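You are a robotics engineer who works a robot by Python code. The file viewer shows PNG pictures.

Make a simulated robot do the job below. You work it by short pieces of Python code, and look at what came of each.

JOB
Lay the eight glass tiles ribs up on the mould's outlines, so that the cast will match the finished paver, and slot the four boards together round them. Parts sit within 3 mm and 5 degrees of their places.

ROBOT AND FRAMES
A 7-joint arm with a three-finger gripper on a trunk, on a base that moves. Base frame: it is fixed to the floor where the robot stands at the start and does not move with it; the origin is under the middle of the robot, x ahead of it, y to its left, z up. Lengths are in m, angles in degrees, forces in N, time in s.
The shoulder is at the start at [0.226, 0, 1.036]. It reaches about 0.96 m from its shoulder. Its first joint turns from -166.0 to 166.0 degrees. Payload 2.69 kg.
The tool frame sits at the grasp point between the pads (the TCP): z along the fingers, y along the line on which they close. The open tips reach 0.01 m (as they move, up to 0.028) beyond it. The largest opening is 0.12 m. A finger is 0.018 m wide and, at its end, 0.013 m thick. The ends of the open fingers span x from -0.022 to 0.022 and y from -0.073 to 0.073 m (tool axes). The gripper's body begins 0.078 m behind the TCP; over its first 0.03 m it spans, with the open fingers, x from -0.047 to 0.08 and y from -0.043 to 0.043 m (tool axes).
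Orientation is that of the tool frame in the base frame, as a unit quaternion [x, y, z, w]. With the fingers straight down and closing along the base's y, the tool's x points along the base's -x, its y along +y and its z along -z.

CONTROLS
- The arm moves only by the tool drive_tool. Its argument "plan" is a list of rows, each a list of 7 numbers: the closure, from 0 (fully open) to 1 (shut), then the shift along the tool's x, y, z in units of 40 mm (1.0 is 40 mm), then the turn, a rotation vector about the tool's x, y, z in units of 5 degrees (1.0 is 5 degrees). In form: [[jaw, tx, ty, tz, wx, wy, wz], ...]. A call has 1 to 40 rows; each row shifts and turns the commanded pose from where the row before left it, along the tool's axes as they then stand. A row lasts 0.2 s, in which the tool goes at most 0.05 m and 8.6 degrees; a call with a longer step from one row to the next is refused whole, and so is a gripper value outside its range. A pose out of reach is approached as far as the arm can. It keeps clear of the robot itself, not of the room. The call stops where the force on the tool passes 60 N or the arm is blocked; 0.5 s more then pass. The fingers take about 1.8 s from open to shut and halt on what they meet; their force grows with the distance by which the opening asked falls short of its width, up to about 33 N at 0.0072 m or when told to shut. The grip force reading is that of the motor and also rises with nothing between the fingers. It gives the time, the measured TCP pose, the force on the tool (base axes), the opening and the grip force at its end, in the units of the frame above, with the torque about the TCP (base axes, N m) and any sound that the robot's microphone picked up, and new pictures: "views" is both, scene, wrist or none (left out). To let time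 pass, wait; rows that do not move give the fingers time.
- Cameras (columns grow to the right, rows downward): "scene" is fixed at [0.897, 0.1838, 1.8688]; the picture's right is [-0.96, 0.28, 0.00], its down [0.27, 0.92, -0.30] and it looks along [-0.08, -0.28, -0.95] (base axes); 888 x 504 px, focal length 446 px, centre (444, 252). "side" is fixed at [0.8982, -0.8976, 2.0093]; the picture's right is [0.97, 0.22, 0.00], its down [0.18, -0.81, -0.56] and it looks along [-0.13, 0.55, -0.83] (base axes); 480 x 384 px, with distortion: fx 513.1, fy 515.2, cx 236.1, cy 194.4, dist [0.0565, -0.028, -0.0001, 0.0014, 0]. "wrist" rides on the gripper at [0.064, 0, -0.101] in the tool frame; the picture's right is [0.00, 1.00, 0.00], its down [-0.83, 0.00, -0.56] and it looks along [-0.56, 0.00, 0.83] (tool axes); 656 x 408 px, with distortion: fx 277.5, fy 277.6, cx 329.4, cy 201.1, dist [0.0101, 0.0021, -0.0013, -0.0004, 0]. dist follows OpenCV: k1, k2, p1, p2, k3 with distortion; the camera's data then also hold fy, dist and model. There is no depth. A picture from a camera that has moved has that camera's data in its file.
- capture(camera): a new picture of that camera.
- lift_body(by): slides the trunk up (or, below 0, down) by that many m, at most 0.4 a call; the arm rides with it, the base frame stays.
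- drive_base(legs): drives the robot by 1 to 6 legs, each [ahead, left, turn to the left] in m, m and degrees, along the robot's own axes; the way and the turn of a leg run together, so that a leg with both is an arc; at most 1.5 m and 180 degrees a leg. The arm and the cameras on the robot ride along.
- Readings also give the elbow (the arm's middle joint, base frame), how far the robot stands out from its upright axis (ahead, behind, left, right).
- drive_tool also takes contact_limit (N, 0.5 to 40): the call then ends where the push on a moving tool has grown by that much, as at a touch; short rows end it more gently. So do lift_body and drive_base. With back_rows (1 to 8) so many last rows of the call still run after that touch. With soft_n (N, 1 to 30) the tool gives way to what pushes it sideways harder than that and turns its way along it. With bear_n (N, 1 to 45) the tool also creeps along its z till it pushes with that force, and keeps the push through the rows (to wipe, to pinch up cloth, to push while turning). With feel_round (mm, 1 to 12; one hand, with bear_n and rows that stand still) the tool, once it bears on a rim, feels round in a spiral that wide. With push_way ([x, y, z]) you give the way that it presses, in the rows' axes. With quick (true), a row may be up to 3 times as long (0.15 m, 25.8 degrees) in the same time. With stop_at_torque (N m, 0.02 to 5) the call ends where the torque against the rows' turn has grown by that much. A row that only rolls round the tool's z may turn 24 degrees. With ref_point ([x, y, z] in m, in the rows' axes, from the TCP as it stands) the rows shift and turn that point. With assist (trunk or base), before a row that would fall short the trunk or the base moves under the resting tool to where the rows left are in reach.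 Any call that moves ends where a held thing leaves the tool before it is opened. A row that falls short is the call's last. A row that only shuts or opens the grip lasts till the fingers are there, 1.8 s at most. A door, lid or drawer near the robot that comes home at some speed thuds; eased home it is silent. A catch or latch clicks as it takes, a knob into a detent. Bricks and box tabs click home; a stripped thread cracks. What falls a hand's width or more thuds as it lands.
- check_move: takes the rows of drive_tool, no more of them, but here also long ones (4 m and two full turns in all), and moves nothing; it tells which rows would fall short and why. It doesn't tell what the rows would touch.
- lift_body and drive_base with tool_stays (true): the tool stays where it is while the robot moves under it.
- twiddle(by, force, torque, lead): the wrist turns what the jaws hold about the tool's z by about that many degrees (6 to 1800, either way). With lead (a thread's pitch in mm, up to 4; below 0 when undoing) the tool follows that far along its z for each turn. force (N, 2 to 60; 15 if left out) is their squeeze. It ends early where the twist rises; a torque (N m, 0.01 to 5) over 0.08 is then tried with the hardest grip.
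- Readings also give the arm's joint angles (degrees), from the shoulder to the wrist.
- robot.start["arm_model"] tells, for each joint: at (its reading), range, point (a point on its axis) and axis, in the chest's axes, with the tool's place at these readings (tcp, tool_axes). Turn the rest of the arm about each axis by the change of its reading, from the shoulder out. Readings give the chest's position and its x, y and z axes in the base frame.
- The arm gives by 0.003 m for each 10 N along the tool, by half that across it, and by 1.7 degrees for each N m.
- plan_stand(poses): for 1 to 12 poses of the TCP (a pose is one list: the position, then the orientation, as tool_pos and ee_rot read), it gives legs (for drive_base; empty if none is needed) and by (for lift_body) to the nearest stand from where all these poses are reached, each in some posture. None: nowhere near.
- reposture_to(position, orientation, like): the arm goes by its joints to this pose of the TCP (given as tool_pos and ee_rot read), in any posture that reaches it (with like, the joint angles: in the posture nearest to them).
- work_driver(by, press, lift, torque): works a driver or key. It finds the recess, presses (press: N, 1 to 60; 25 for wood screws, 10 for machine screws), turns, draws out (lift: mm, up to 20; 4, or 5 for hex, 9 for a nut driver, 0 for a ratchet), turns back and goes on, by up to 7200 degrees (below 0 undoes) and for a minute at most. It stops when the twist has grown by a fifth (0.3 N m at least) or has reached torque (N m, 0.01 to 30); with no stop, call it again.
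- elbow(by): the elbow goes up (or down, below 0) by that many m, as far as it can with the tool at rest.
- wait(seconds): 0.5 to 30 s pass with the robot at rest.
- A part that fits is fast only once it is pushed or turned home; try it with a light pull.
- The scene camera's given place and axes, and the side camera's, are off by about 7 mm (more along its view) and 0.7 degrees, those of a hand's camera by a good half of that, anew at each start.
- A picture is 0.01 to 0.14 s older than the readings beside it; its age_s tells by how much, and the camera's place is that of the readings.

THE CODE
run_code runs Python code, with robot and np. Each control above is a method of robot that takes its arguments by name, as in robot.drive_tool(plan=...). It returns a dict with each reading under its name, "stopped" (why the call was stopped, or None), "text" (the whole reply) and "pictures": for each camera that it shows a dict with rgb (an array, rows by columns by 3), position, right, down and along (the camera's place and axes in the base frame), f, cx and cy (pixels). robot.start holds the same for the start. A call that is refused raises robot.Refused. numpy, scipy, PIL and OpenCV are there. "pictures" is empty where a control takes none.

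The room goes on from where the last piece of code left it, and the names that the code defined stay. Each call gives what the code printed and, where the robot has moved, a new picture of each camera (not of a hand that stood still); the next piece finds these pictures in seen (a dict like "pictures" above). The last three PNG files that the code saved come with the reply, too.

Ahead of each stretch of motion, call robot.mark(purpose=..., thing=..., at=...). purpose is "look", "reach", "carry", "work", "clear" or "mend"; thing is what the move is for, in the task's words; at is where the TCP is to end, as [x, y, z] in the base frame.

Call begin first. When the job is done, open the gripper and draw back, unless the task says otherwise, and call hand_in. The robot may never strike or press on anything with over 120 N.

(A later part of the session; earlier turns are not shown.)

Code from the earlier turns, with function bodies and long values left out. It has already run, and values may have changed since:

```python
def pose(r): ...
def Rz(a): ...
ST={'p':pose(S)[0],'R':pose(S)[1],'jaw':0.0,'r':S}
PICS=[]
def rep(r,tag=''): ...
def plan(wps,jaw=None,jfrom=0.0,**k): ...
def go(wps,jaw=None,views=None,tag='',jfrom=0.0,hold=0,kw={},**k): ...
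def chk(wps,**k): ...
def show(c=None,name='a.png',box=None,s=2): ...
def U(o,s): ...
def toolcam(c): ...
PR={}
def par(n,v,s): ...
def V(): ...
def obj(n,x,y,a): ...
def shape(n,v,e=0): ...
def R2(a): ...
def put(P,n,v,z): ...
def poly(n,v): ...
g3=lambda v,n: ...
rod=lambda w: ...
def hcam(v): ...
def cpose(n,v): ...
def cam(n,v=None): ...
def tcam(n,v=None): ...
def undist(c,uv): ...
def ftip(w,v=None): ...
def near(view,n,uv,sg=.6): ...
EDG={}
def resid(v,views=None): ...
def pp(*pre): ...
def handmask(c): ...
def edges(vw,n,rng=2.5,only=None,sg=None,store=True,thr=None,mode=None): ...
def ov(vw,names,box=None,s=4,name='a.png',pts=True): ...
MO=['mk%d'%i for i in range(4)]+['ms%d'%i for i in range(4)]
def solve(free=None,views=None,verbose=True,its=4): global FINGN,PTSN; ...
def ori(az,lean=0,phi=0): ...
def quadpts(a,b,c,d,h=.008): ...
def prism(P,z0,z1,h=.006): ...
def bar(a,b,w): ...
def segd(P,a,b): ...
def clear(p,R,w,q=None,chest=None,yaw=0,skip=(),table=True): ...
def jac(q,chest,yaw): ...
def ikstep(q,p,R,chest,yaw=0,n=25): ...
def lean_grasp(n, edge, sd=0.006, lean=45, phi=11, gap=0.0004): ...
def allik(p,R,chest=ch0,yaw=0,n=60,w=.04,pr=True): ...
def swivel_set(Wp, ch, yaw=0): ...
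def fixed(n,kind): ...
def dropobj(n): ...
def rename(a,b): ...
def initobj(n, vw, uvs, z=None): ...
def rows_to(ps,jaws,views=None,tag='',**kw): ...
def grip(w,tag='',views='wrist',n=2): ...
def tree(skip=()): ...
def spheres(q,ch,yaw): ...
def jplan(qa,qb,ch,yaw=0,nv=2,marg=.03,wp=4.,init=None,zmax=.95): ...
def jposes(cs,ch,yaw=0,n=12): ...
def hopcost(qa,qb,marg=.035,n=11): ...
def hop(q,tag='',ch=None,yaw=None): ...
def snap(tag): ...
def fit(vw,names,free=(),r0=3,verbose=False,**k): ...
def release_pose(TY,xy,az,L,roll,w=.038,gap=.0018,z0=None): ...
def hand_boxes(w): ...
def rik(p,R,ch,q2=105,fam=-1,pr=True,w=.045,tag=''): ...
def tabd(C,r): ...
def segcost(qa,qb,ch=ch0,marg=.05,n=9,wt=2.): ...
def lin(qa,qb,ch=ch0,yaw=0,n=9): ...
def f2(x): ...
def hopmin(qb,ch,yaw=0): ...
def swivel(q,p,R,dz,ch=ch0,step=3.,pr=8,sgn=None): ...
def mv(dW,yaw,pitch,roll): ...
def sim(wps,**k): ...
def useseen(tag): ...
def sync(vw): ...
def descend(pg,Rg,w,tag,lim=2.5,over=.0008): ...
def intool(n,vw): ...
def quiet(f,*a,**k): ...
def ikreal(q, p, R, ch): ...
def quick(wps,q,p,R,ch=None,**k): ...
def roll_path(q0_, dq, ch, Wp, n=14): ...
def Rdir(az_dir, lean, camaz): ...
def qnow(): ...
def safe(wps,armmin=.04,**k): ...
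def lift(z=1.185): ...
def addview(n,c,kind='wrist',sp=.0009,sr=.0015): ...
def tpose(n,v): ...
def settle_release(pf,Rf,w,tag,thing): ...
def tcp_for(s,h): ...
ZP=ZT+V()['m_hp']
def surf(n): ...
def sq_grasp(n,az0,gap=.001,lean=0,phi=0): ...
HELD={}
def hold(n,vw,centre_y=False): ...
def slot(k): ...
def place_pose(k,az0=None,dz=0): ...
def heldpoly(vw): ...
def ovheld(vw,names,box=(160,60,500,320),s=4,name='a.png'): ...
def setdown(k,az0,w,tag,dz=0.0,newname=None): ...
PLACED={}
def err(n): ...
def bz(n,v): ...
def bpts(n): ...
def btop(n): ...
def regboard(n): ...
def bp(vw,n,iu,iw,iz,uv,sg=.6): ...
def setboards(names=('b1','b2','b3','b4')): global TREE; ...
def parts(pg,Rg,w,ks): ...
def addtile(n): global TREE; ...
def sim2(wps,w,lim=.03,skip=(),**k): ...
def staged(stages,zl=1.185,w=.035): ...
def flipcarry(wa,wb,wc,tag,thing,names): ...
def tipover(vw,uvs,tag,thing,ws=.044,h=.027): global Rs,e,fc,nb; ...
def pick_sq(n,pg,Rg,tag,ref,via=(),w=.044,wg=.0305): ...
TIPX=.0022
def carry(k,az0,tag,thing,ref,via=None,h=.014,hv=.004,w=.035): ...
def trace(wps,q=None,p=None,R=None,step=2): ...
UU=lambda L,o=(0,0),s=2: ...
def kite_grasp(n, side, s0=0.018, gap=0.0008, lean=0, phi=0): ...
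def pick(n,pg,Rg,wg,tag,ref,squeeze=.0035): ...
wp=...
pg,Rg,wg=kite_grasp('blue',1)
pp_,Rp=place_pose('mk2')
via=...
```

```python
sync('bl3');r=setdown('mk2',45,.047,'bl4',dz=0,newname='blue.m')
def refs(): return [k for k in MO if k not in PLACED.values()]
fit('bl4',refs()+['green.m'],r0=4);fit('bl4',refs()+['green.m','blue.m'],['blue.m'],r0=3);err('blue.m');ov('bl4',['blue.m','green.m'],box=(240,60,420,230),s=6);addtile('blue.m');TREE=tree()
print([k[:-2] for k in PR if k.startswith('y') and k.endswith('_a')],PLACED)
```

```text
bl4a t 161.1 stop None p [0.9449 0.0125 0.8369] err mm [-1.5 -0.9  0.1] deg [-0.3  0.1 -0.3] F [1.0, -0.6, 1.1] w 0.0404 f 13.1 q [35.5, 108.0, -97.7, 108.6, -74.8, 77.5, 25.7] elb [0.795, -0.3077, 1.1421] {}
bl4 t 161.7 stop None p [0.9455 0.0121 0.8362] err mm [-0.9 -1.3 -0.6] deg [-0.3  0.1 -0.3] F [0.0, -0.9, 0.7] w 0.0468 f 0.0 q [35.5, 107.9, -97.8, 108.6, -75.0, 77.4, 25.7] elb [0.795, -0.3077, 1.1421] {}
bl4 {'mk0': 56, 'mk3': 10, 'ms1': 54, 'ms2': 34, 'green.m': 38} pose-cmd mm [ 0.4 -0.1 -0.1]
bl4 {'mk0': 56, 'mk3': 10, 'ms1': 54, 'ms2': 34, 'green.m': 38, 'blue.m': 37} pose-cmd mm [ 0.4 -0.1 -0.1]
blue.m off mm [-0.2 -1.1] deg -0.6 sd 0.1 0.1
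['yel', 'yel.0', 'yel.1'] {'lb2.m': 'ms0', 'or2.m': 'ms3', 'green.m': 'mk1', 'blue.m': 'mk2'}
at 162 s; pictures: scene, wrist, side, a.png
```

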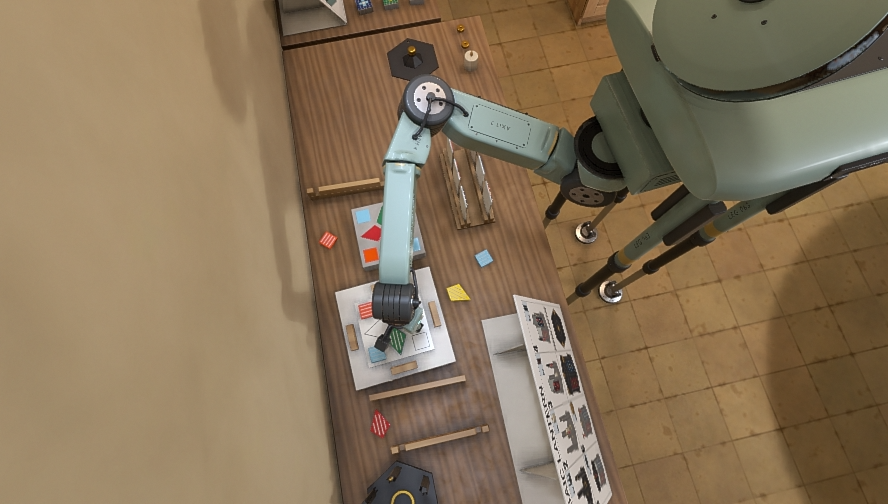

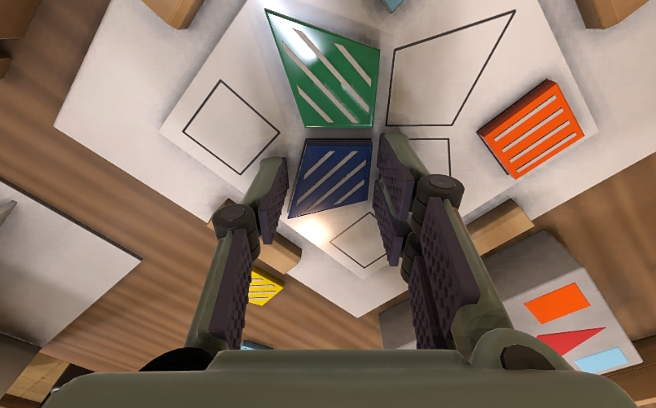

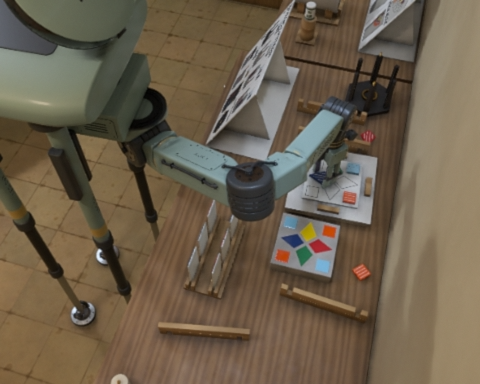

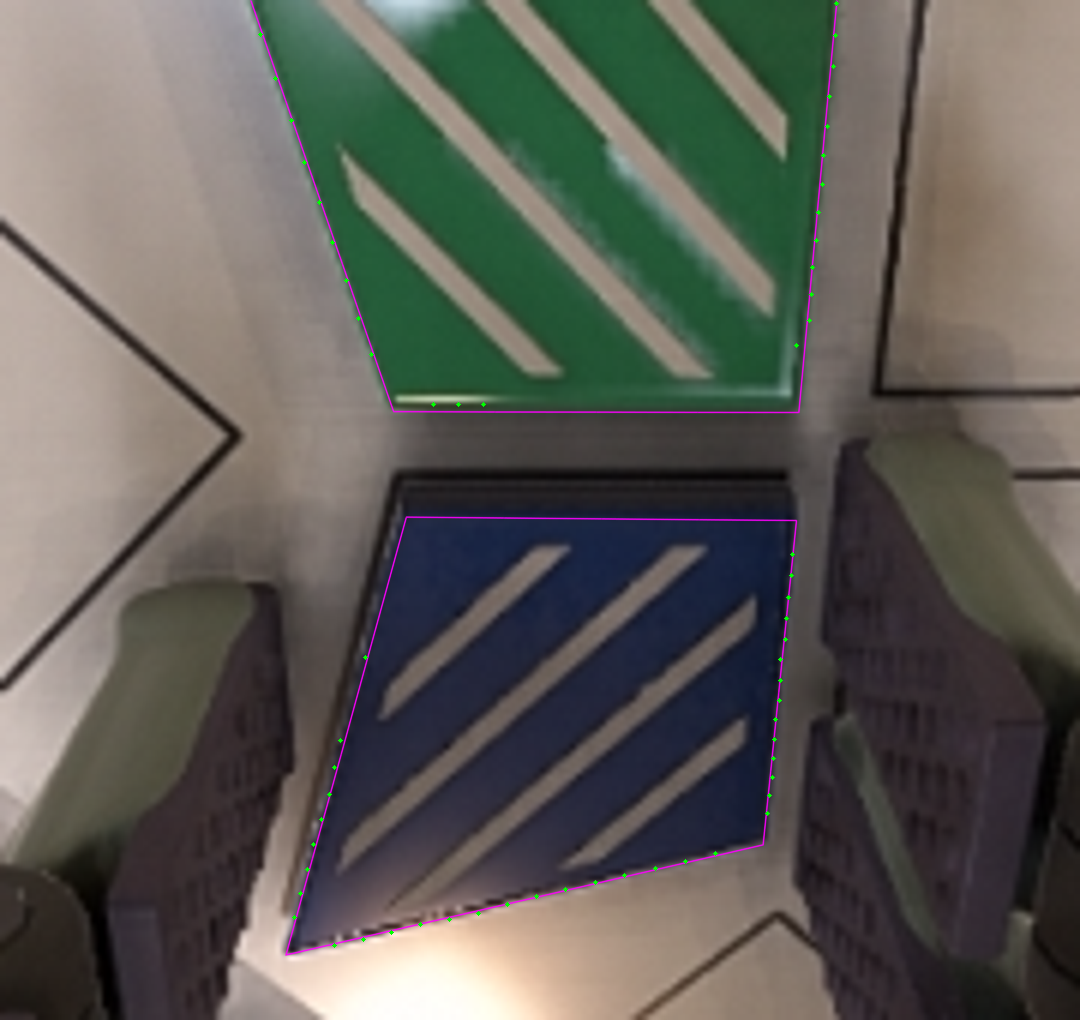

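```python
pp('yel.1');sync('bl4');pg,Rg,wg=kite_grasp('yel.1',1);print(pg,np.degrees(np.arctan2(Rg[1,0],Rg[0,0])));parts(pg,Rg,.047,['mould','sign','rack','cleat'])
wp=[(ST['p']+[0,0,.016],ST['R'],.012),(ST['p']+[-.025,-.007,.028],ori(38)),(pg+[.015,.003,.048],ori(8)),(pg+[0,0,.03],Rg),(pg+[0,0,.013],Rg,.02)]
if sim2(wp,.047,lim=.03) and abs(pg[0]-.815)<.01:
    robot.mark(purpose='reach',thing='yellow glass tile',at=pg.tolist())
    r=go(wp,views='wrist',tag='ye1');addview('ye1',PICS[-1]);ov('ye1',['yel.1'],box=(200,60,460,260),s=4,pts=False)
```

```text
yel.1_x=0.6256(0.0003)  yel.1_y=-0.1261(0.0003)  yel.1_a=-94.2645(0.1496)
[ 0.6238 -0.1301  0.8112] 130.735467536484
    mould [253, 253, 251, 194, 190, 195, 209, 217, 262]
    sign [207, 206, 202, 158, 152, 152, 148, 182, 136]
    rack [57, 58, 62, 45, 47, 52, 51, 29, 101]
    cleat [290, 290, 285, 228, 222, 226, 235, 253, 278]
n 32 err 0.4618 q [ 94.  79. -81. 147. -83. 102. -52.] min elb z 0.971 {'rack': (0.022, 12), 'mould': (0.009, 0), 'cleat': (0.025, 2), 'Tgreen.m': (0.005, 0), 'Tblue.m': (0.004, 0)}
at 162 s; pictures: none, as the robot has not moved
```

```python
pp('yel');pg,Rg,wg=kite_grasp('yel',1);print(pg,np.degrees(np.arctan2(Rg[1,0],Rg[0,0])));parts(pg,Rg,.047,['mould','sign','rack','cleat'])
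wp=[(ST['p']+[0,0,.016],ST['R'],.012),(ST['p']+[-.025,-.007,.028],ori(38)),(pg+[.015,.003,.048],ori(8)),(pg+[0,0,.03],Rg),(pg+[0,0,.013],Rg,.02)]
if sim2(wp,.047,lim=.03) and abs(pg[0]-.815)<.01:
    robot.mark(purpose='reach',thing='yellow glass tile',at=pg.tolist())
    r=go(wp,views='wrist',tag='ye1');addview('ye1',PICS[-1]);ov('ye1',['yel'],box=(200,60,460,260),s=4,pts=False)
```

```text
yel_x=0.8151(0.0004)  yel_y=-0.0283(0.0003)  yel_a=138.4369(0.2023)
[ 0.8129 -0.0245  0.8112] 3.436851648470081
    mould [40, 45, 54, 23, 31, 43, 94, 103, 97]
    sign [132, 128, 132, 190, 190, 166, 109, 107, 157]
    rack [186, 186, 183, 124, 119, 124, 130, 145, 179]
    cleat [49, 49, 54, 43, 43, 46, 85, 97, 91]
n 10 err 0.0000 q [ 48. 111. -95. 135. -78.  72.  81.] min elb z 1.144 {'arm-sign': (0.067, 9), 'mould': (0.009, 0), 'cleat': (0.024, 5), 'Tgreen.m': (0.005, 0), 'Tblue.m': (0.004, 0)}
ye1 t 164.2 stop None p [ 0.8111 -0.0263  0.8241] err mm [-1.8 -1.8 -0.1] deg [-0.   0.2 -0.3] F [0.3, -1.1, 0.3] w 0.0468 f 0.1 q [48.7, 108.2, -93.1, 135.6, -79.0, 75.0, 82.0] elb [0.7456, -0.3709, 1.1475] {}
at 164 s; pictures: scene, wrist, side, a.png
```

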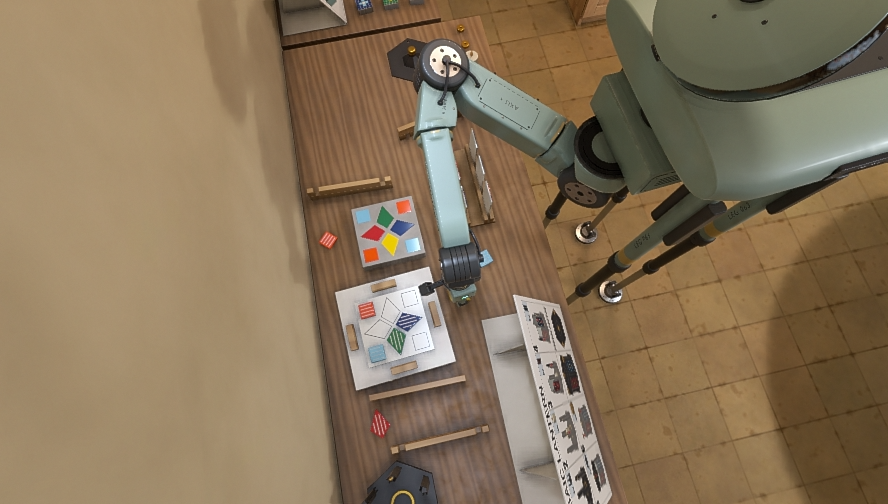

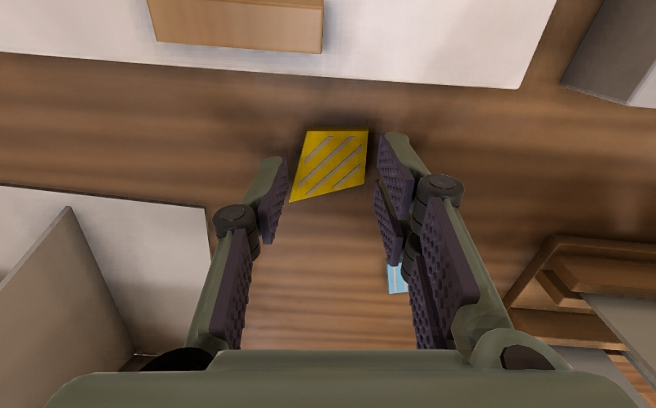

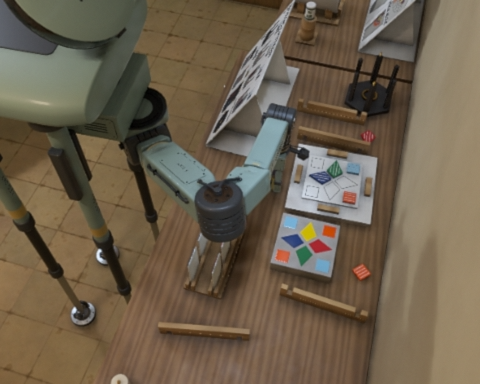

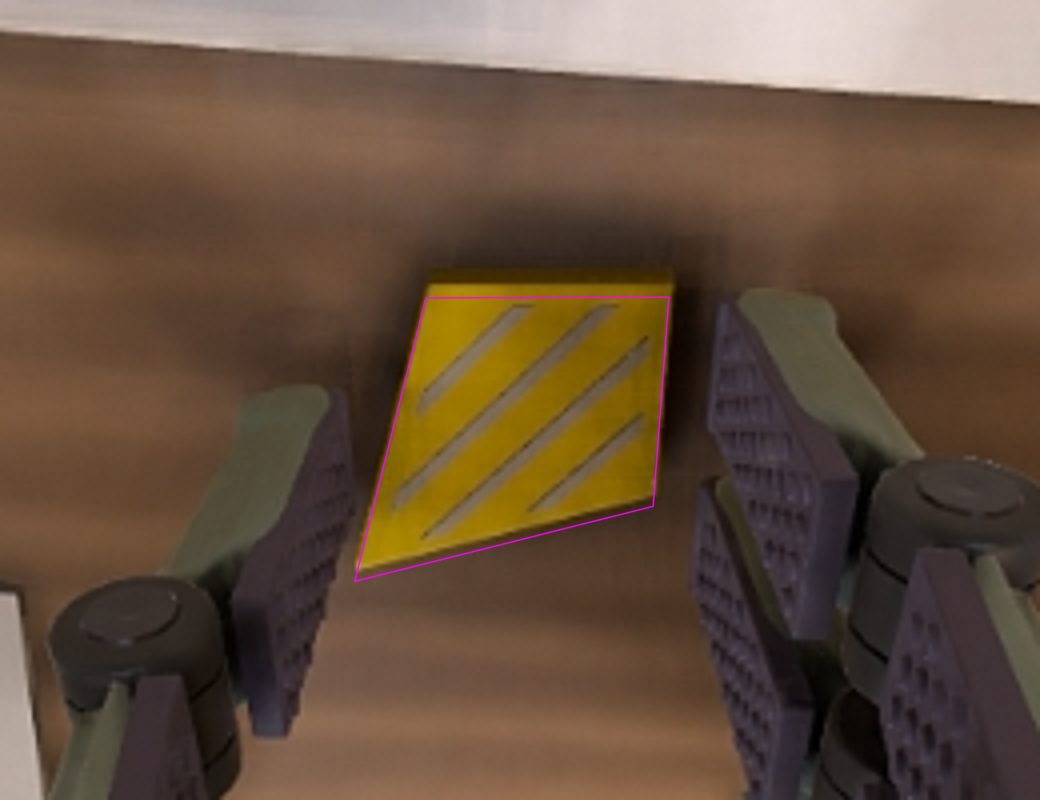

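```python
near('ye1','yel',UU([(673,284),(428,284),(356,572),(656,496)],(200,60),4));solve(['ye1','yel'],verbose=False)
fit('ye1',['yel'],['yel'],r0=2);pp('yel','ye1');sync('ye1');pg,Rg,wg=kite_grasp('yel',1);print(ST['p']-pg)
r=pick('yel',pg,Rg,wg,'ye2',[]);hold('yel','ye2')
```

```text
ye1 {'yel': 53} pose-cmd mm [-1.3 -1.2  0.4]
yel_x=0.8151(0.0000)  yel_y=-0.0283(0.0000)  yel_a=138.3391(0.1057)
ye1_tx=-0.0018(0.0002)  ye1_rx=0.0001(0.0015)  ye1_ty=0.0003(0.0001)  ye1_ry=0.0003(0.0015)  ye1_tz=-0.0002(0.0003)  ye1_rz=0.0005(0.0014)
[-0.0014 -0.0012  0.0134]
ye2a t 165.2 stop None p [ 0.8122 -0.0239  0.8109] err mm [-0.8  0.6 -0.3] deg [-0.   0.2 -0.1] F [-0.1, -0.2, 0.2] w 0.0468 f 0.0 q [47.6, 107.3, -95.4, 135.4, -81.1, 74.1, 82.6] elb [0.753, -0.3658, 1.138] {}
ye2 t 166.2 stop None p [ 0.8122 -0.0239  0.8109] err mm [-0.8  0.6 -0.3] deg [-0.   0.2 -0.1] F [0.8, 0.5, -0.1] w 0.0405 f 13.1 q [47.6, 107.3, -95.4, 135.4, -81.1, 74.1, 82.6] elb [0.7513, -0.368, 1.1388] {}
ye2 {'yel': 33} pose-cmd mm [ 0.9 -0.  -0.1]
yel_x=0.8157(0.0007)  yel_y=-0.0279(0.0007)  yel_a=138.4424(0.3302)
held at [ 1.7  3.5 30.6] yaw in hand 135.1
at 166 s; pictures: scene, wrist, side, a.png
```

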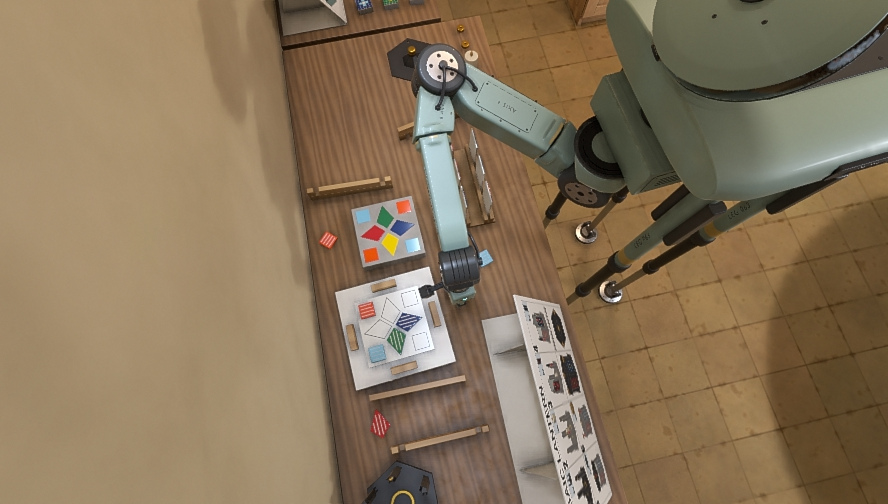

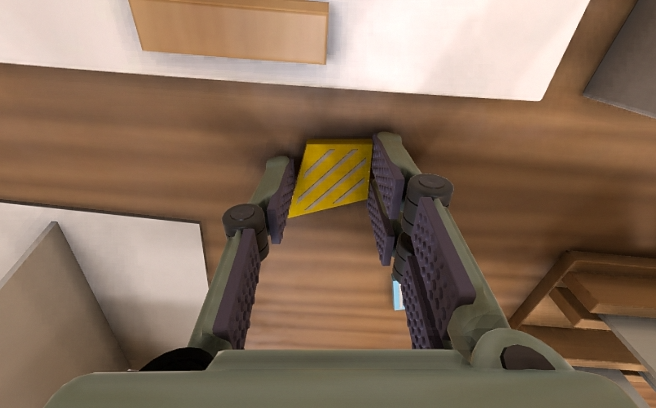

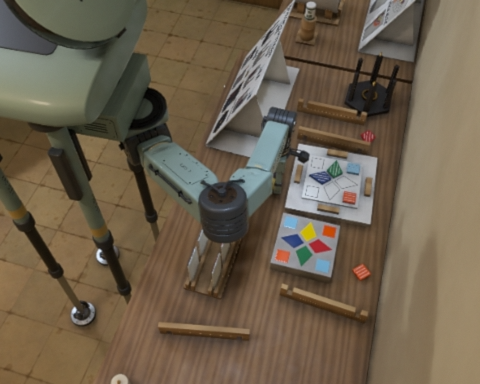

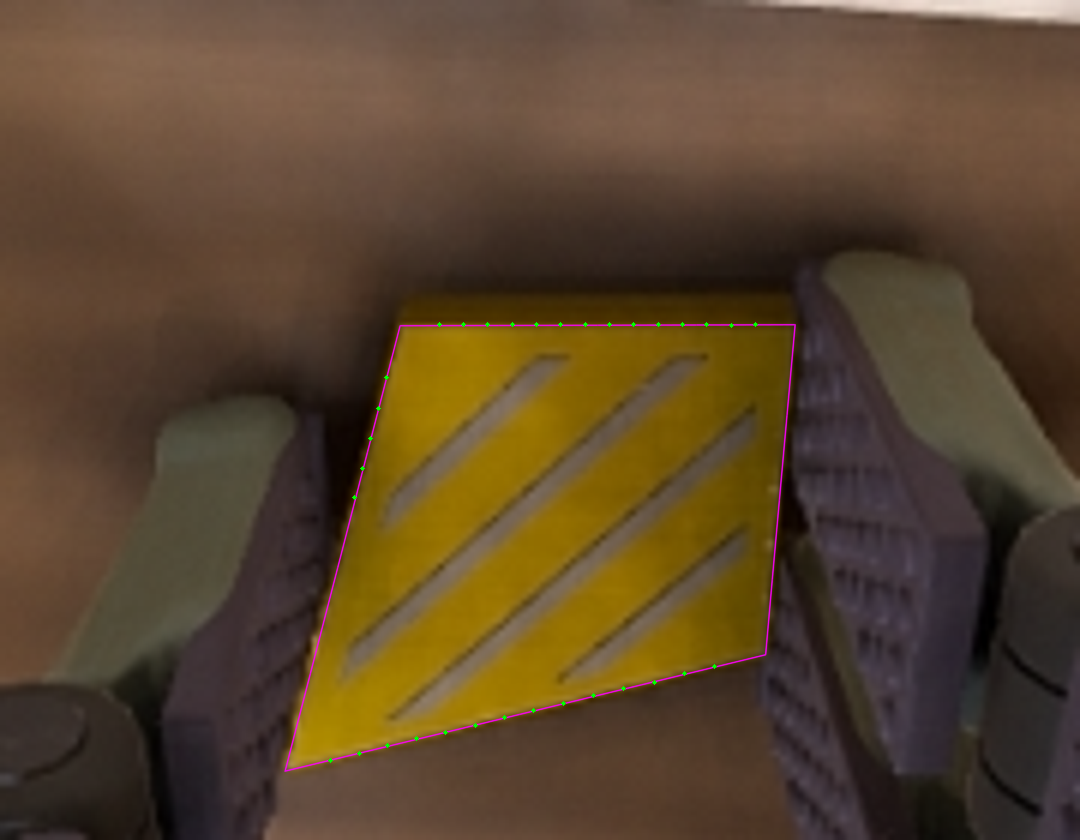

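```python
rename('yel','yel.h');HELD['n']='yel.h';HELD['c'][0]-=.0003
pp_,Rp=place_pose('mk3');parts(pp_,Rp,.044,['Tgreen.m','Tblue.m','Tor2.m']);print(pp_)
via=[(ST['p']+[0,0,.02],ST['R'],.015),(ST['p']+[.008,0,.048],Rz(10)@ST['R'])]
r=carry('mk3',135,'ye3','yellow glass tile',refs()+['green.m','blue.m'],via=via,h=.018,hv=.008,w=.04)
```

```text
Tgreen.m [52, 61, 67, 3, 32, 46, 102, 105, 114]
    Tblue.m [18, 36, 49, 4, 32, 46, 102, 105, 114]
    Tor2.m [46, 56, 63, 6, 33, 47, 102, 102, 126]
[ 0.9762 -0.0198  0.8357]
n 24 err 0.0000 q [ 39.  97. -89. 104. -83.  89. -69.] min elb z 1.079 {'arm-sign': (0.067, 0), 'mould': (0.011, 23), 'Tor2.m': (0.008, 23), 'Tgreen.m': (0.005, 23), 'Tblue.m': (0.005, 23)}
ye3 t 171.3 stop None p [ 0.976  -0.0215  0.8425] err mm [-0.2 -1.7 -1.2] deg [-0.2  0.   0.1] F [-0.4, 0.3, -0.5] w 0.0405 f 12.5 q [38.8, 97.4, -89.5, 104.5, -82.9, 88.8, -68.9] elb [0.7984, -0.3342, 1.0856] {}
ye3 {'mk0': 9, 'mk3': 21, 'ms1': 0, 'ms2': 56, 'green.m': 41, 'blue.m': 50} pose-cmd mm [ 0.3 -0.1 -1.4]
hover mm [ 0.3 -0.1  6.6] deg [-0.16 -0.01  0.28]
at 171 s; pictures: scene, wrist, side, a.png
```

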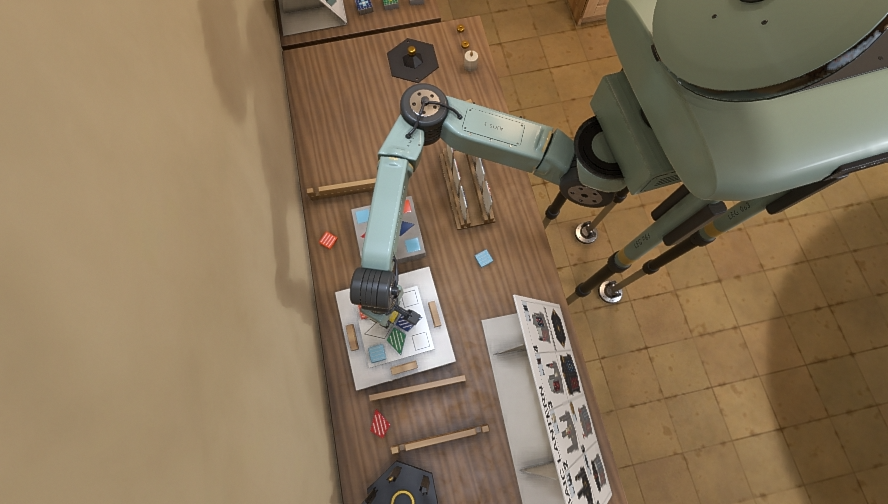

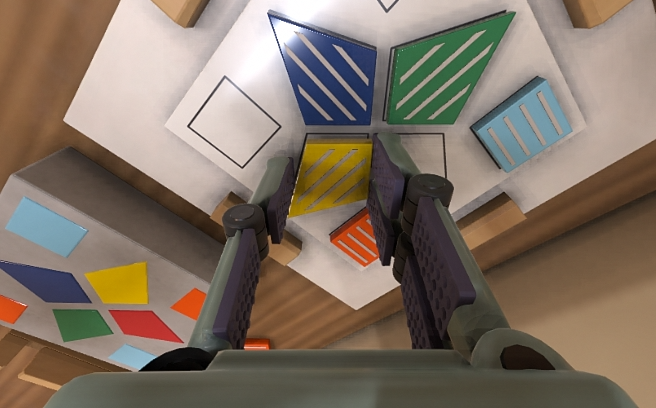

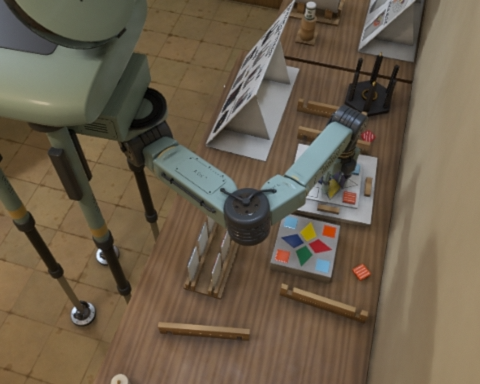

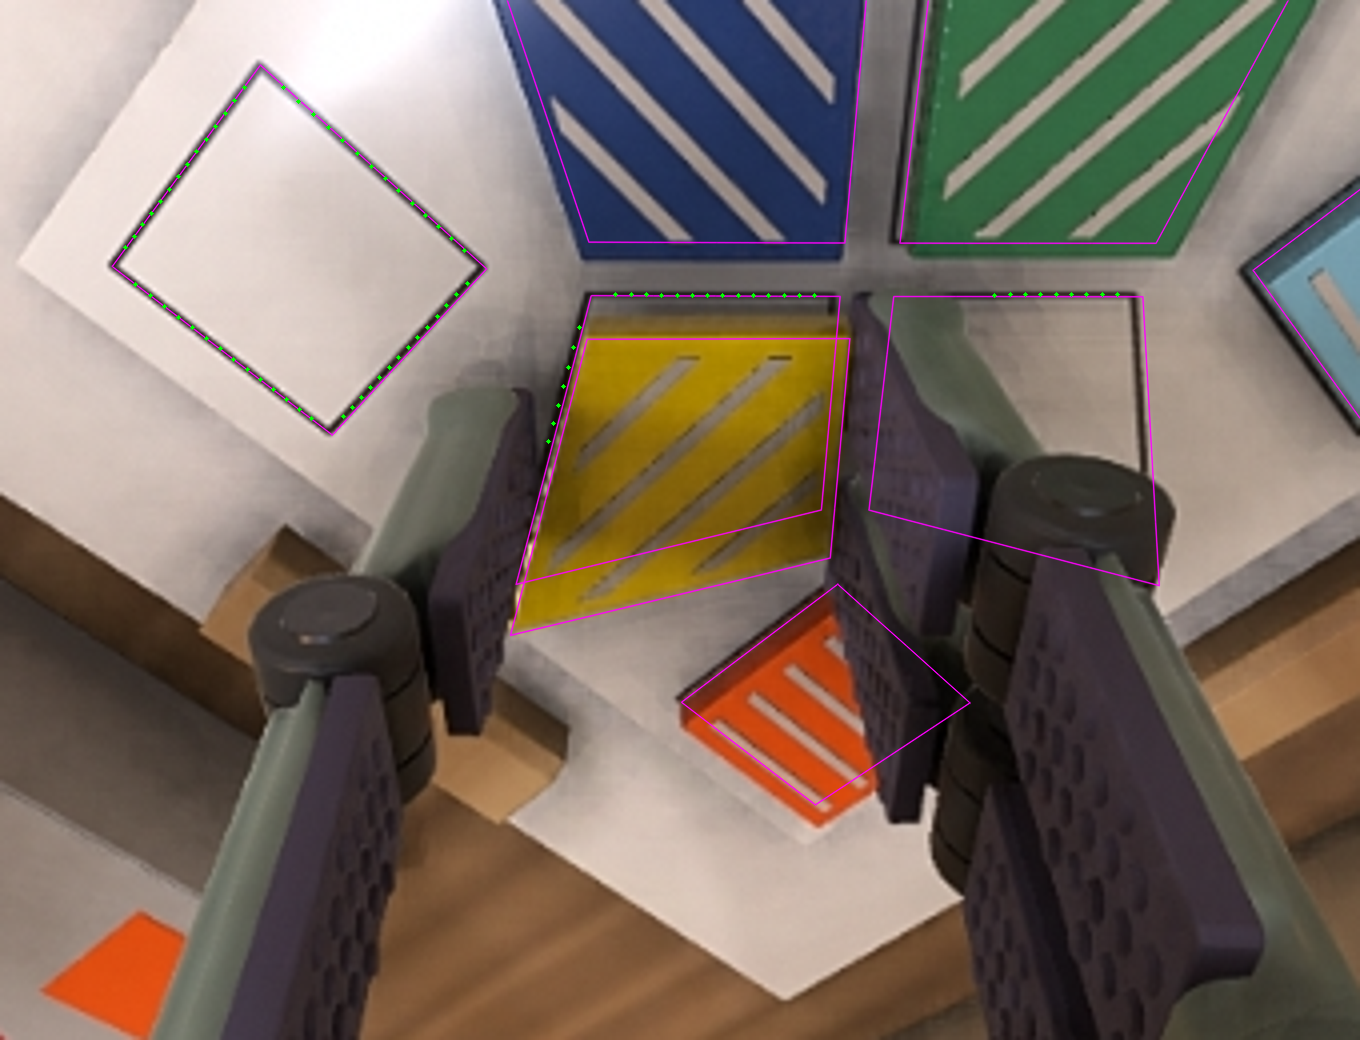

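```python
for k in['green.m','blue.m']: EDG.pop(('ye3',k),None)
fit('ye3',refs(),r0=4);fit('ye3',refs(),r0=2);ov('ye3',MO+['green.m','blue.m','lb2.m','or2.m'],box=(160,0,580,290),s=3)
print(((tpose('ye3',V())[0]-pp_)*1e3).round(1));pp('m_e','t')
```

```text
ye3 {'mk0': 12, 'mk3': 20, 'ms1': 0, 'ms2': 56} pose-cmd mm [ 0.6  0.6 -0. ]
ye3 {'mk0': 12, 'mk3': 20, 'ms1': 0, 'ms2': 56} pose-cmd mm [ 0.6  0.6 -0. ]
[0.6 0.6 8. ]
m_e=0.0003(0.0000)
t=0.0064(0.0004)
at 171 s; pictures: a.png
```

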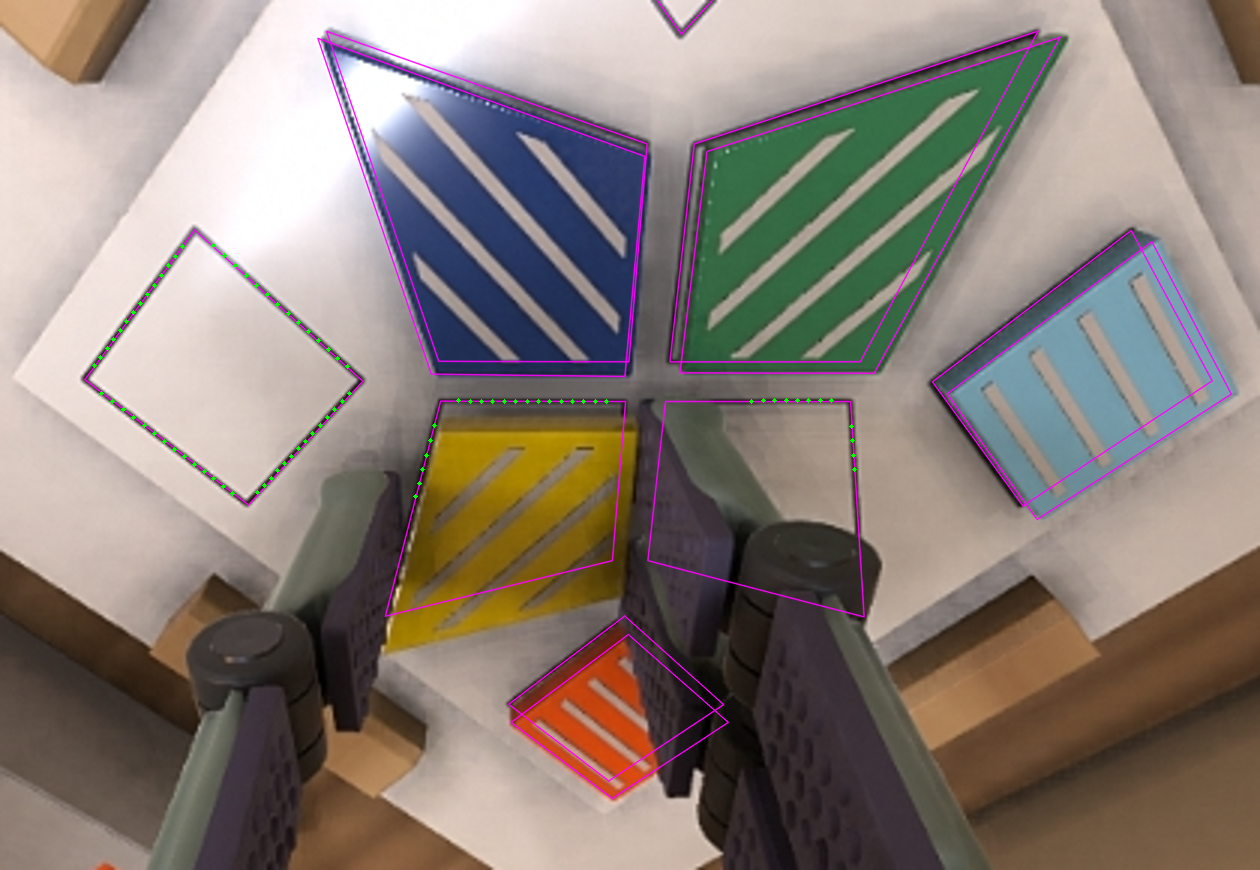

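```python
sync('ye3');r=setdown('mk3',135,.047,'ye4',dz=-.0001,newname='yel.m')
fit('ye4',refs(),r0=4);fit('ye4',refs()+['yel.m'],['yel.m'],r0=3);err('yel.m');ov('ye4',['blue.m','green.m','yel.m','lb2.m','or2.m']+refs(),box=(160,0,600,290),s=3);addtile('yel.m');TREE=tree()
```

```text
ye4a t 172.2 stop None p [ 0.9742 -0.0191  0.8358] err mm [-2.   0.7  0.2] deg [-0.1 -0.1 -0.1] F [0.3, -1.1, 2.5] w 0.0405 f 12.6 q [38.9, 96.9, -90.1, 104.8, -83.6, 88.2, -68.7] elb [0.7955, -0.3327, 1.0775] {}
ye4 t 172.8 stop None p [ 0.9744 -0.0193  0.8355] err mm [-1.8  0.5 -0.1] deg [-0.1 -0.  -0.1] F [-0.1, 0.5, 0.6] w 0.0468 f 0.1 q [38.9, 96.9, -90.2, 104.8, -83.6, 88.1, -68.7] elb [0.7955, -0.3327, 1.0775] {}
ye4 {'mk0': 9, 'ms1': 0, 'ms2': 51} pose-cmd mm [-0.3  1.   0.3]
ye4 {'mk0': 9, 'ms1': 0, 'ms2': 51, 'yel.m': 55} pose-cmd mm [-0.3  0.7 -0.2]
yel.m off mm [-0.3  0.7] deg 0.0 sd 0.1 0.1
at 173 s; pictures: scene, wrist, side, a.png
```

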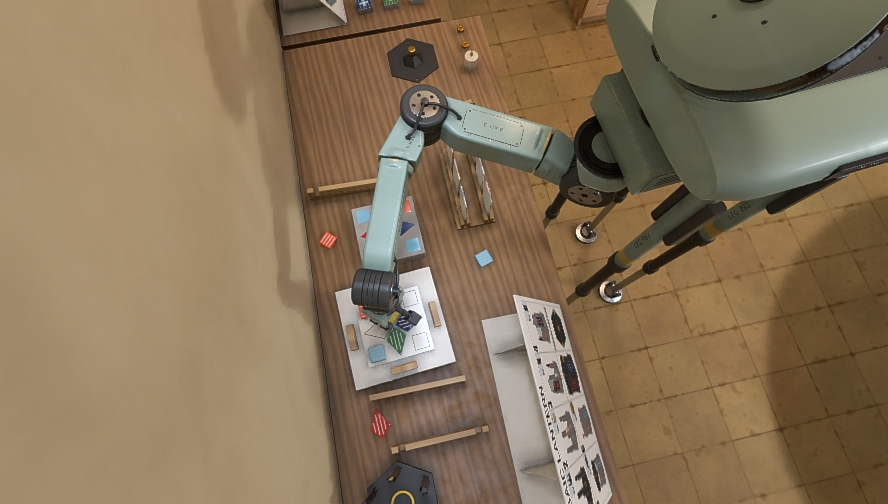

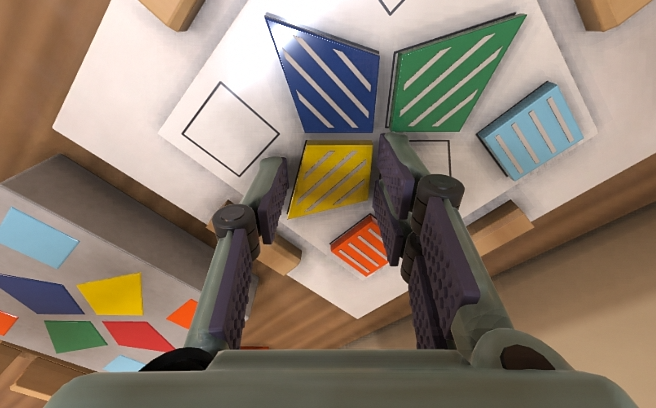

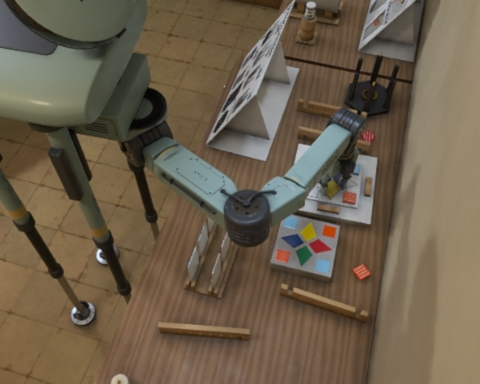

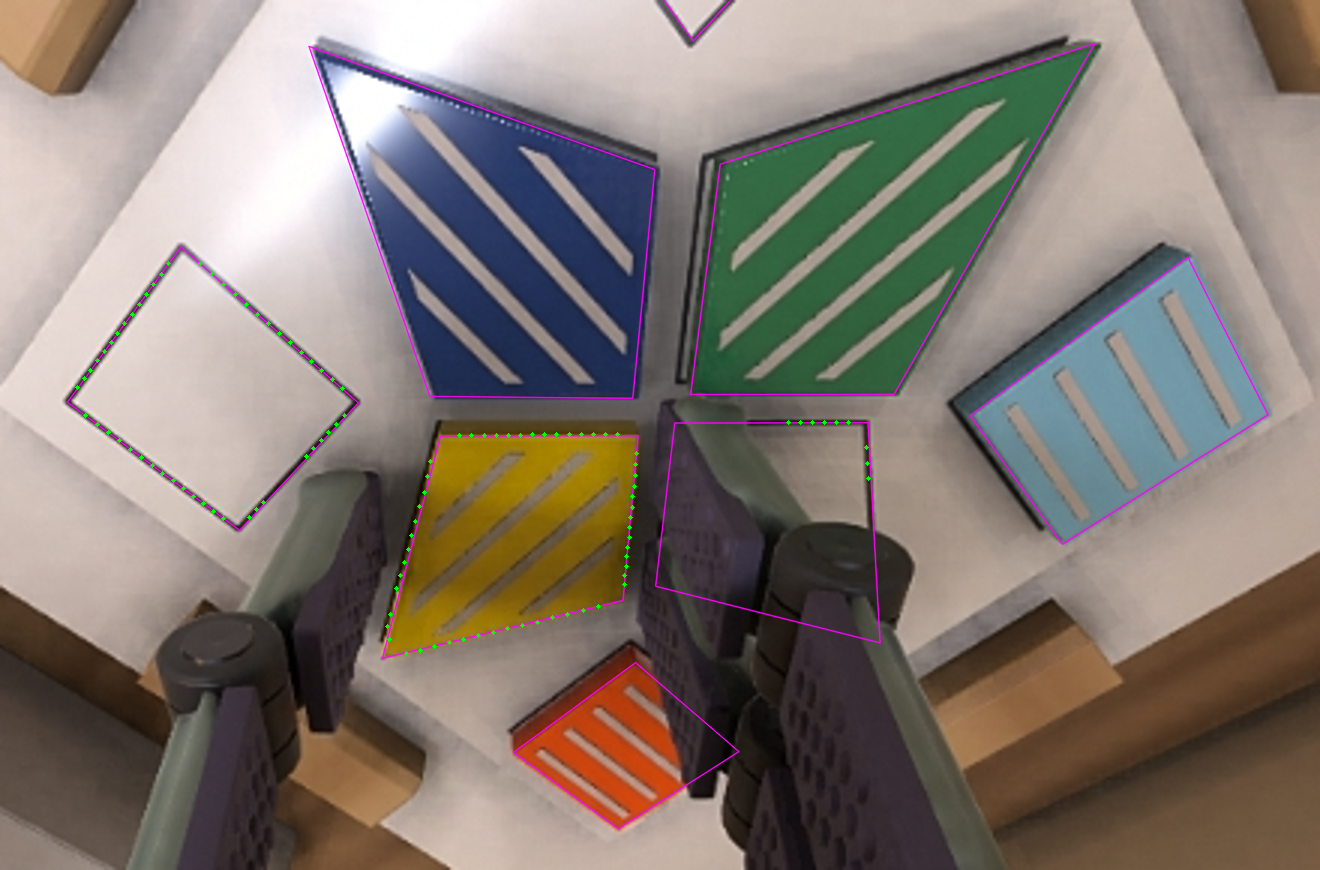

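```python
sync('ye4')
def kite_L(n,side,depth=.003,ds=0.):
    # double finger flat on a long edge, single finger on the opposite side corner
    v=V();a=v[n+'_a'];P=poly(n,v)[:,:2];c=np.array([v[n+'_x'],v[n+'_y']]);al=np.degrees(np.arctan2(v['kh'],v['kl']-v['kd']))
    an=a+side*(90-al);ny=R2(an)@[1,0];C=c-R2(a)@[0,side*v['kh']];w=2*v['kh']*np.cos(np.radians(al))
    R=ori(an+90);p=np.r_[C+ny*w/2+R[:2,0]*ds,surf(n)+v['t']-depth+ftip(w)+TIPX];return p,R,w
pp('kd','kh','kl')
for nm,(pg,Rg,wg) in dict(Ep=kite_grasp('red',1,gap=.0034),Lp=kite_L('red',1),Lm=kite_L('red',-1)).items():
    azg=np.degrees(np.arctan2(Rg[1,0],Rg[0,0]));print(nm,pg,round(azg),wg);parts(pg,Rg,.047,['b3','b4','lantern','wall'])
    wp=[(ST['p']+[0,0,.016],ST['R'],.012),(ST['p']+[.01,.04,.05],ori(135+(azg-135)*.2)),((ST['p']+pg)/2+[0,0,.065],ori(135+(azg-135)*.55)),(pg+[-.01,-.03,.075],Rg),(pg+[0,0,.05],Rg),(pg+[0,0,.013],Rg,.02),(pg,Rg,.01)]
    sim2(wp,.047,lim=.03)
```

```text
kd=0.0227(0.0001)
kh=0.0227(0.0001)
kl=0.0642(0.0002)
Ep [1.0628 0.2175 0.8138] 134 0.04001099999999999
    b3 [23, 18, 24, 64, 64, 60, 67, 69, 100]
    b4 [58, 57, 55, 23, 22, 25, 70, 80, 79]
    lantern [114, 113, 110, 64, 60, 62, 58, 92, 38]
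    wall [116, 115, 112, 66, 61, 64, 60, 59, 115]
n 14 err 0.0000 q [ -4.  94. -94.  55. -85.  88. -75.] min elb z 1.056 {'mould': (0.008, 0), 'arm-wall': (0.059, 10), 'b3': (0.018, 13), 'b4': (0.022, 13), 'Tor2.m': (0.007, 0), 'Tgreen.m': (0.002, 0), 'Tblue.m': (0.006, 0), 'Tyel.m': (0.003, 0)}
Lp [1.0589 0.2122 0.8138] 60 0.039812685865348224
    b3 [53, 52, 52, 19, 18, 22, 69, 67, 104]
    b4 [28, 24, 29, 62, 62, 58, 68, 80, 81]
    lantern [84, 81, 83, 106, 105, 102, 67, 99, 34]
    wall [128, 128, 123, 67, 62, 65, 61, 93, 60]
n 19 err 0.0000 q [ -3.  96. -98.  58. -81.  86.  -0.] min elb z 1.068 {'mould': (0.007, 0), 'arm-wall': (0.063, 18), 'b3': (0.017, 14), 'b4': (0.024, 17), 'Tor2.m': (0.007, 0), 'Tgreen.m': (0.002, 0), 'Tblue.m': (0.006, 0), 'Tyel.m': (0.003, 0)}
Lm [1.0693 0.212  0.8138] -62 0.039812685865348224
    b3 [61, 61, 58, 14, 9, 16, 67, 79, 79]
    b4 [51, 50, 51, 45, 44, 44, 74, 68, 114]
    lantern [92, 89, 91, 101, 100, 98, 75, 59, 129]
    wall [64, 58, 61, 109, 108, 104, 51, 83, 42]
n 36 err 0.0000 q [  -6.  100. -108.   54.  -71.   82.  119.] min elb z 1.081 {'mould': (0.007, 0), 'arm-wall': (0.052, 32), 'b3': (0.009, 34), 'Tor2.m': (0.007, 0), 'Tgreen.m': (0.002, 0), 'Tblue.m': (0.006, 0), 'Tyel.m': (0.003, 0)}
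at 173 s; pictures: none, as the robot has not moved
```

```python
pg,Rg,wg=kite_grasp('red',1,gap=.0034)
wp=[(ST['p']+[0,0,.016],ST['R'],.012),(ST['p']+[.01,.04,.045],ST['R']),(pg+[-.012,-.06,.07],Rg),(pg+[0,0,.055],Rg),(pg+[0,0,.012],Rg,.02)]
q,p,R,i=quick(wp+[(pg,Rg,.01)],qnow(),ST['p'],ST['R']);print(i,q.round(0))
c,a=slot('mk0');pl=np.r_[c,ZP+.037];Rl=ori(225)
q,p,R,i2=quick([(pg+[0,0,.06],Rg),(pl+[0,.05,.04],ori(205)),(pl+[0,0,.01],Rl),(pl,Rl,.01)],q,p,R);print(i2,q.round(0))
if i2['err']<1e-3 and i2['lim']>8 and i2['arm']>.04 and sim2(wp,.047,lim=.03):
    robot.mark(purpose='reach',thing='red glass tile',at=pg.tolist())
    r=go(wp,views='wrist',tag='re1');addview('re1',PICS[-1]);ov('re1',['red'],box=(200,60,460,260),s=4,pts=False)
```

```text
{'n': 14, 'arm': 0.091, 'elbz': 1.056, 'err': 0.0, 'lim': 22} [ -4.  94. -94.  55. -85.  88. -75.]
{'n': 18, 'arm': 0.091, 'elbz': 1.061, 'err': 0.0, 'lim': 11} [  32.   94.  -88.   96.  -86.   92. -161.]
n 13 err 0.0000 q [ -4.  94. -94.  55. -84.  89. -75.] min elb z 1.062 {'mould': (0.008, 0), 'arm-wall': (0.059, 10), 'b3': (0.02, 12), 'b4': (0.023, 12), 'Tor2.m': (0.007, 0), 'Tgreen.m': (0.002, 0), 'Tblue.m': (0.006, 0), 'Tyel.m': (0.003, 0)}
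re1 t 175.9 stop None p [1.063  0.2167 0.8245] err mm [ 0.2 -0.8 -1.3] deg [-0.1  0.   0.1] F [-0.5, 0.6, 0.1] w 0.0468 f 0.1 q [-4.1, 94.5, -94.2, 55.6, -84.0, 89.2, -74.5] elb [0.8493, -0.0759, 1.0605] {}
at 176 s; pictures: scene, wrist, side, a.png
```

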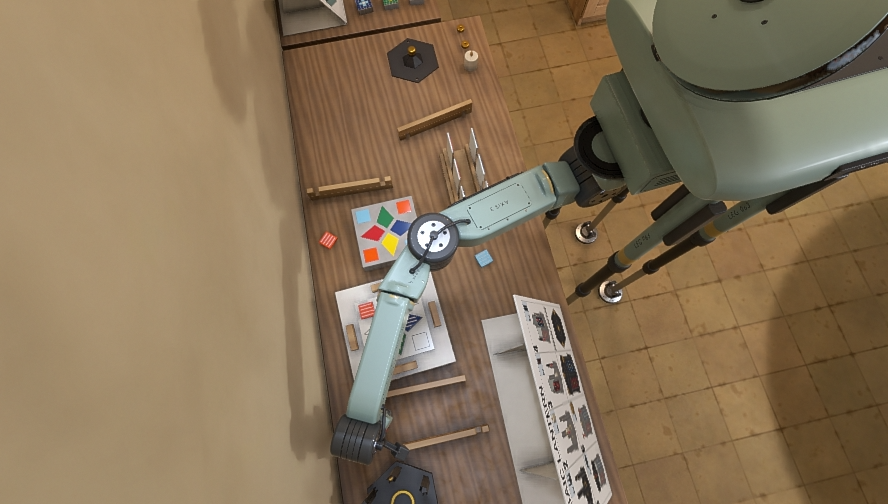

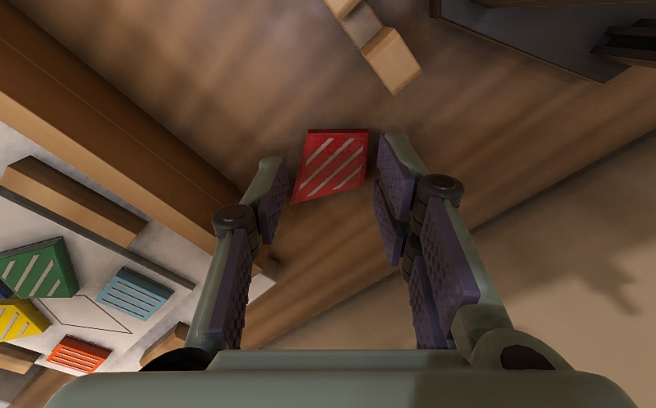

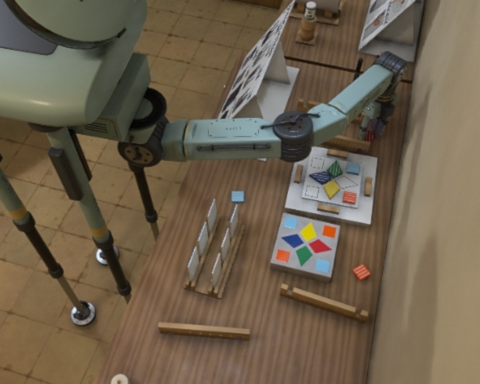

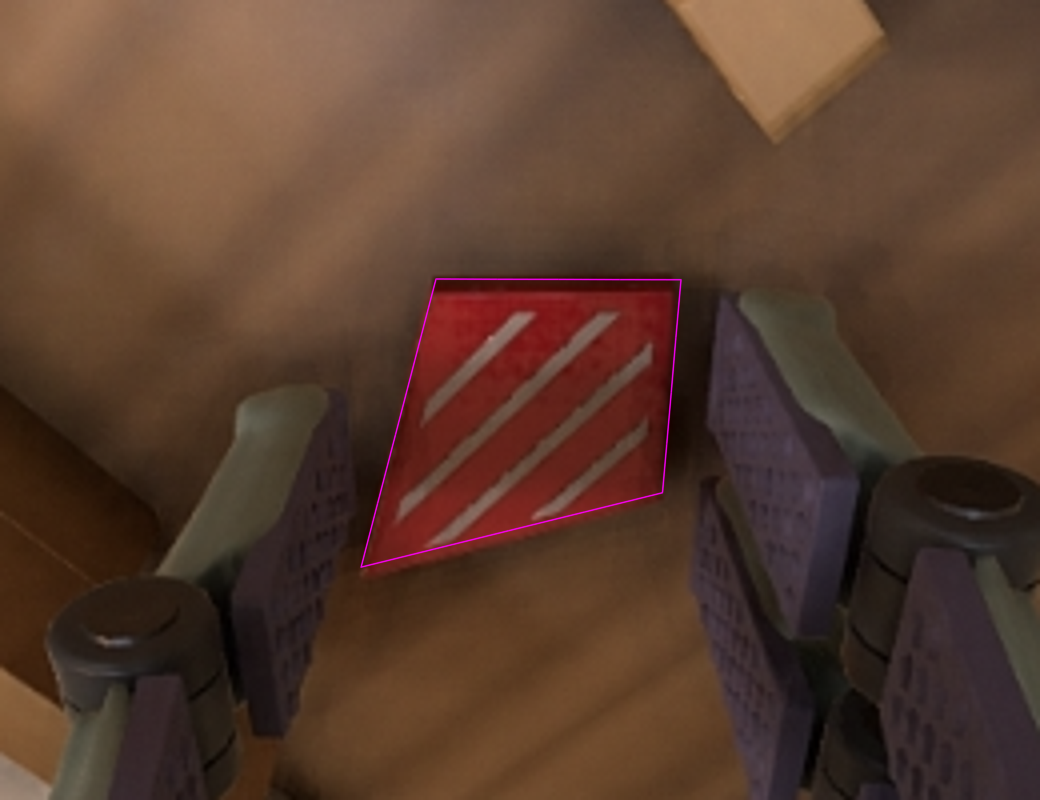

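```python
near('re1','red',UU([(676,292),(432,292),(362,577),(659,503)],(200,60),4));solve(['re1','red'],verbose=False)
fit('re1',['red','mk0','lb2.m','or2.m'],['red'],r0=3);pp('red','re1','bo');ov('re1',['red','mk0','lb2.m','or2.m','green.m','yel.m','pad'],box=(0,100,400,390),s=3)
pg,Rg,wg=kite_grasp('red',1,gap=.0032);print(tpose('re1',V())[0]-pg,tpose('re1',V())[0]-pose(ST['r'])[0])
```

```text
re1 {'red': 43, 'mk0': 43, 'lb2.m': 44, 'or2.m': 28} pose-cmd mm [ 0.9 -0.6 -1.9]
red_x=1.0639(0.0002)  red_y=0.2210(0.0003)  red_a=-90.3294(0.2402)
re1_tx=-0.0008(0.0002)  re1_rx=-0.0012(0.0009)  re1_ty=0.0007(0.0003)  re1_ry=0.0010(0.0013)  re1_tz=-0.0010(0.0003)  re1_rz=0.0008(0.0010)
bo_tx=0.0014(0.0003)  bo_ty=-0.0002(0.0002)  bo_tz=0.0004(0.0001)
[0.0011 0.0001 0.0103] [ 0.0006  0.0002 -0.0006]
at 176 s; pictures: a.png
```

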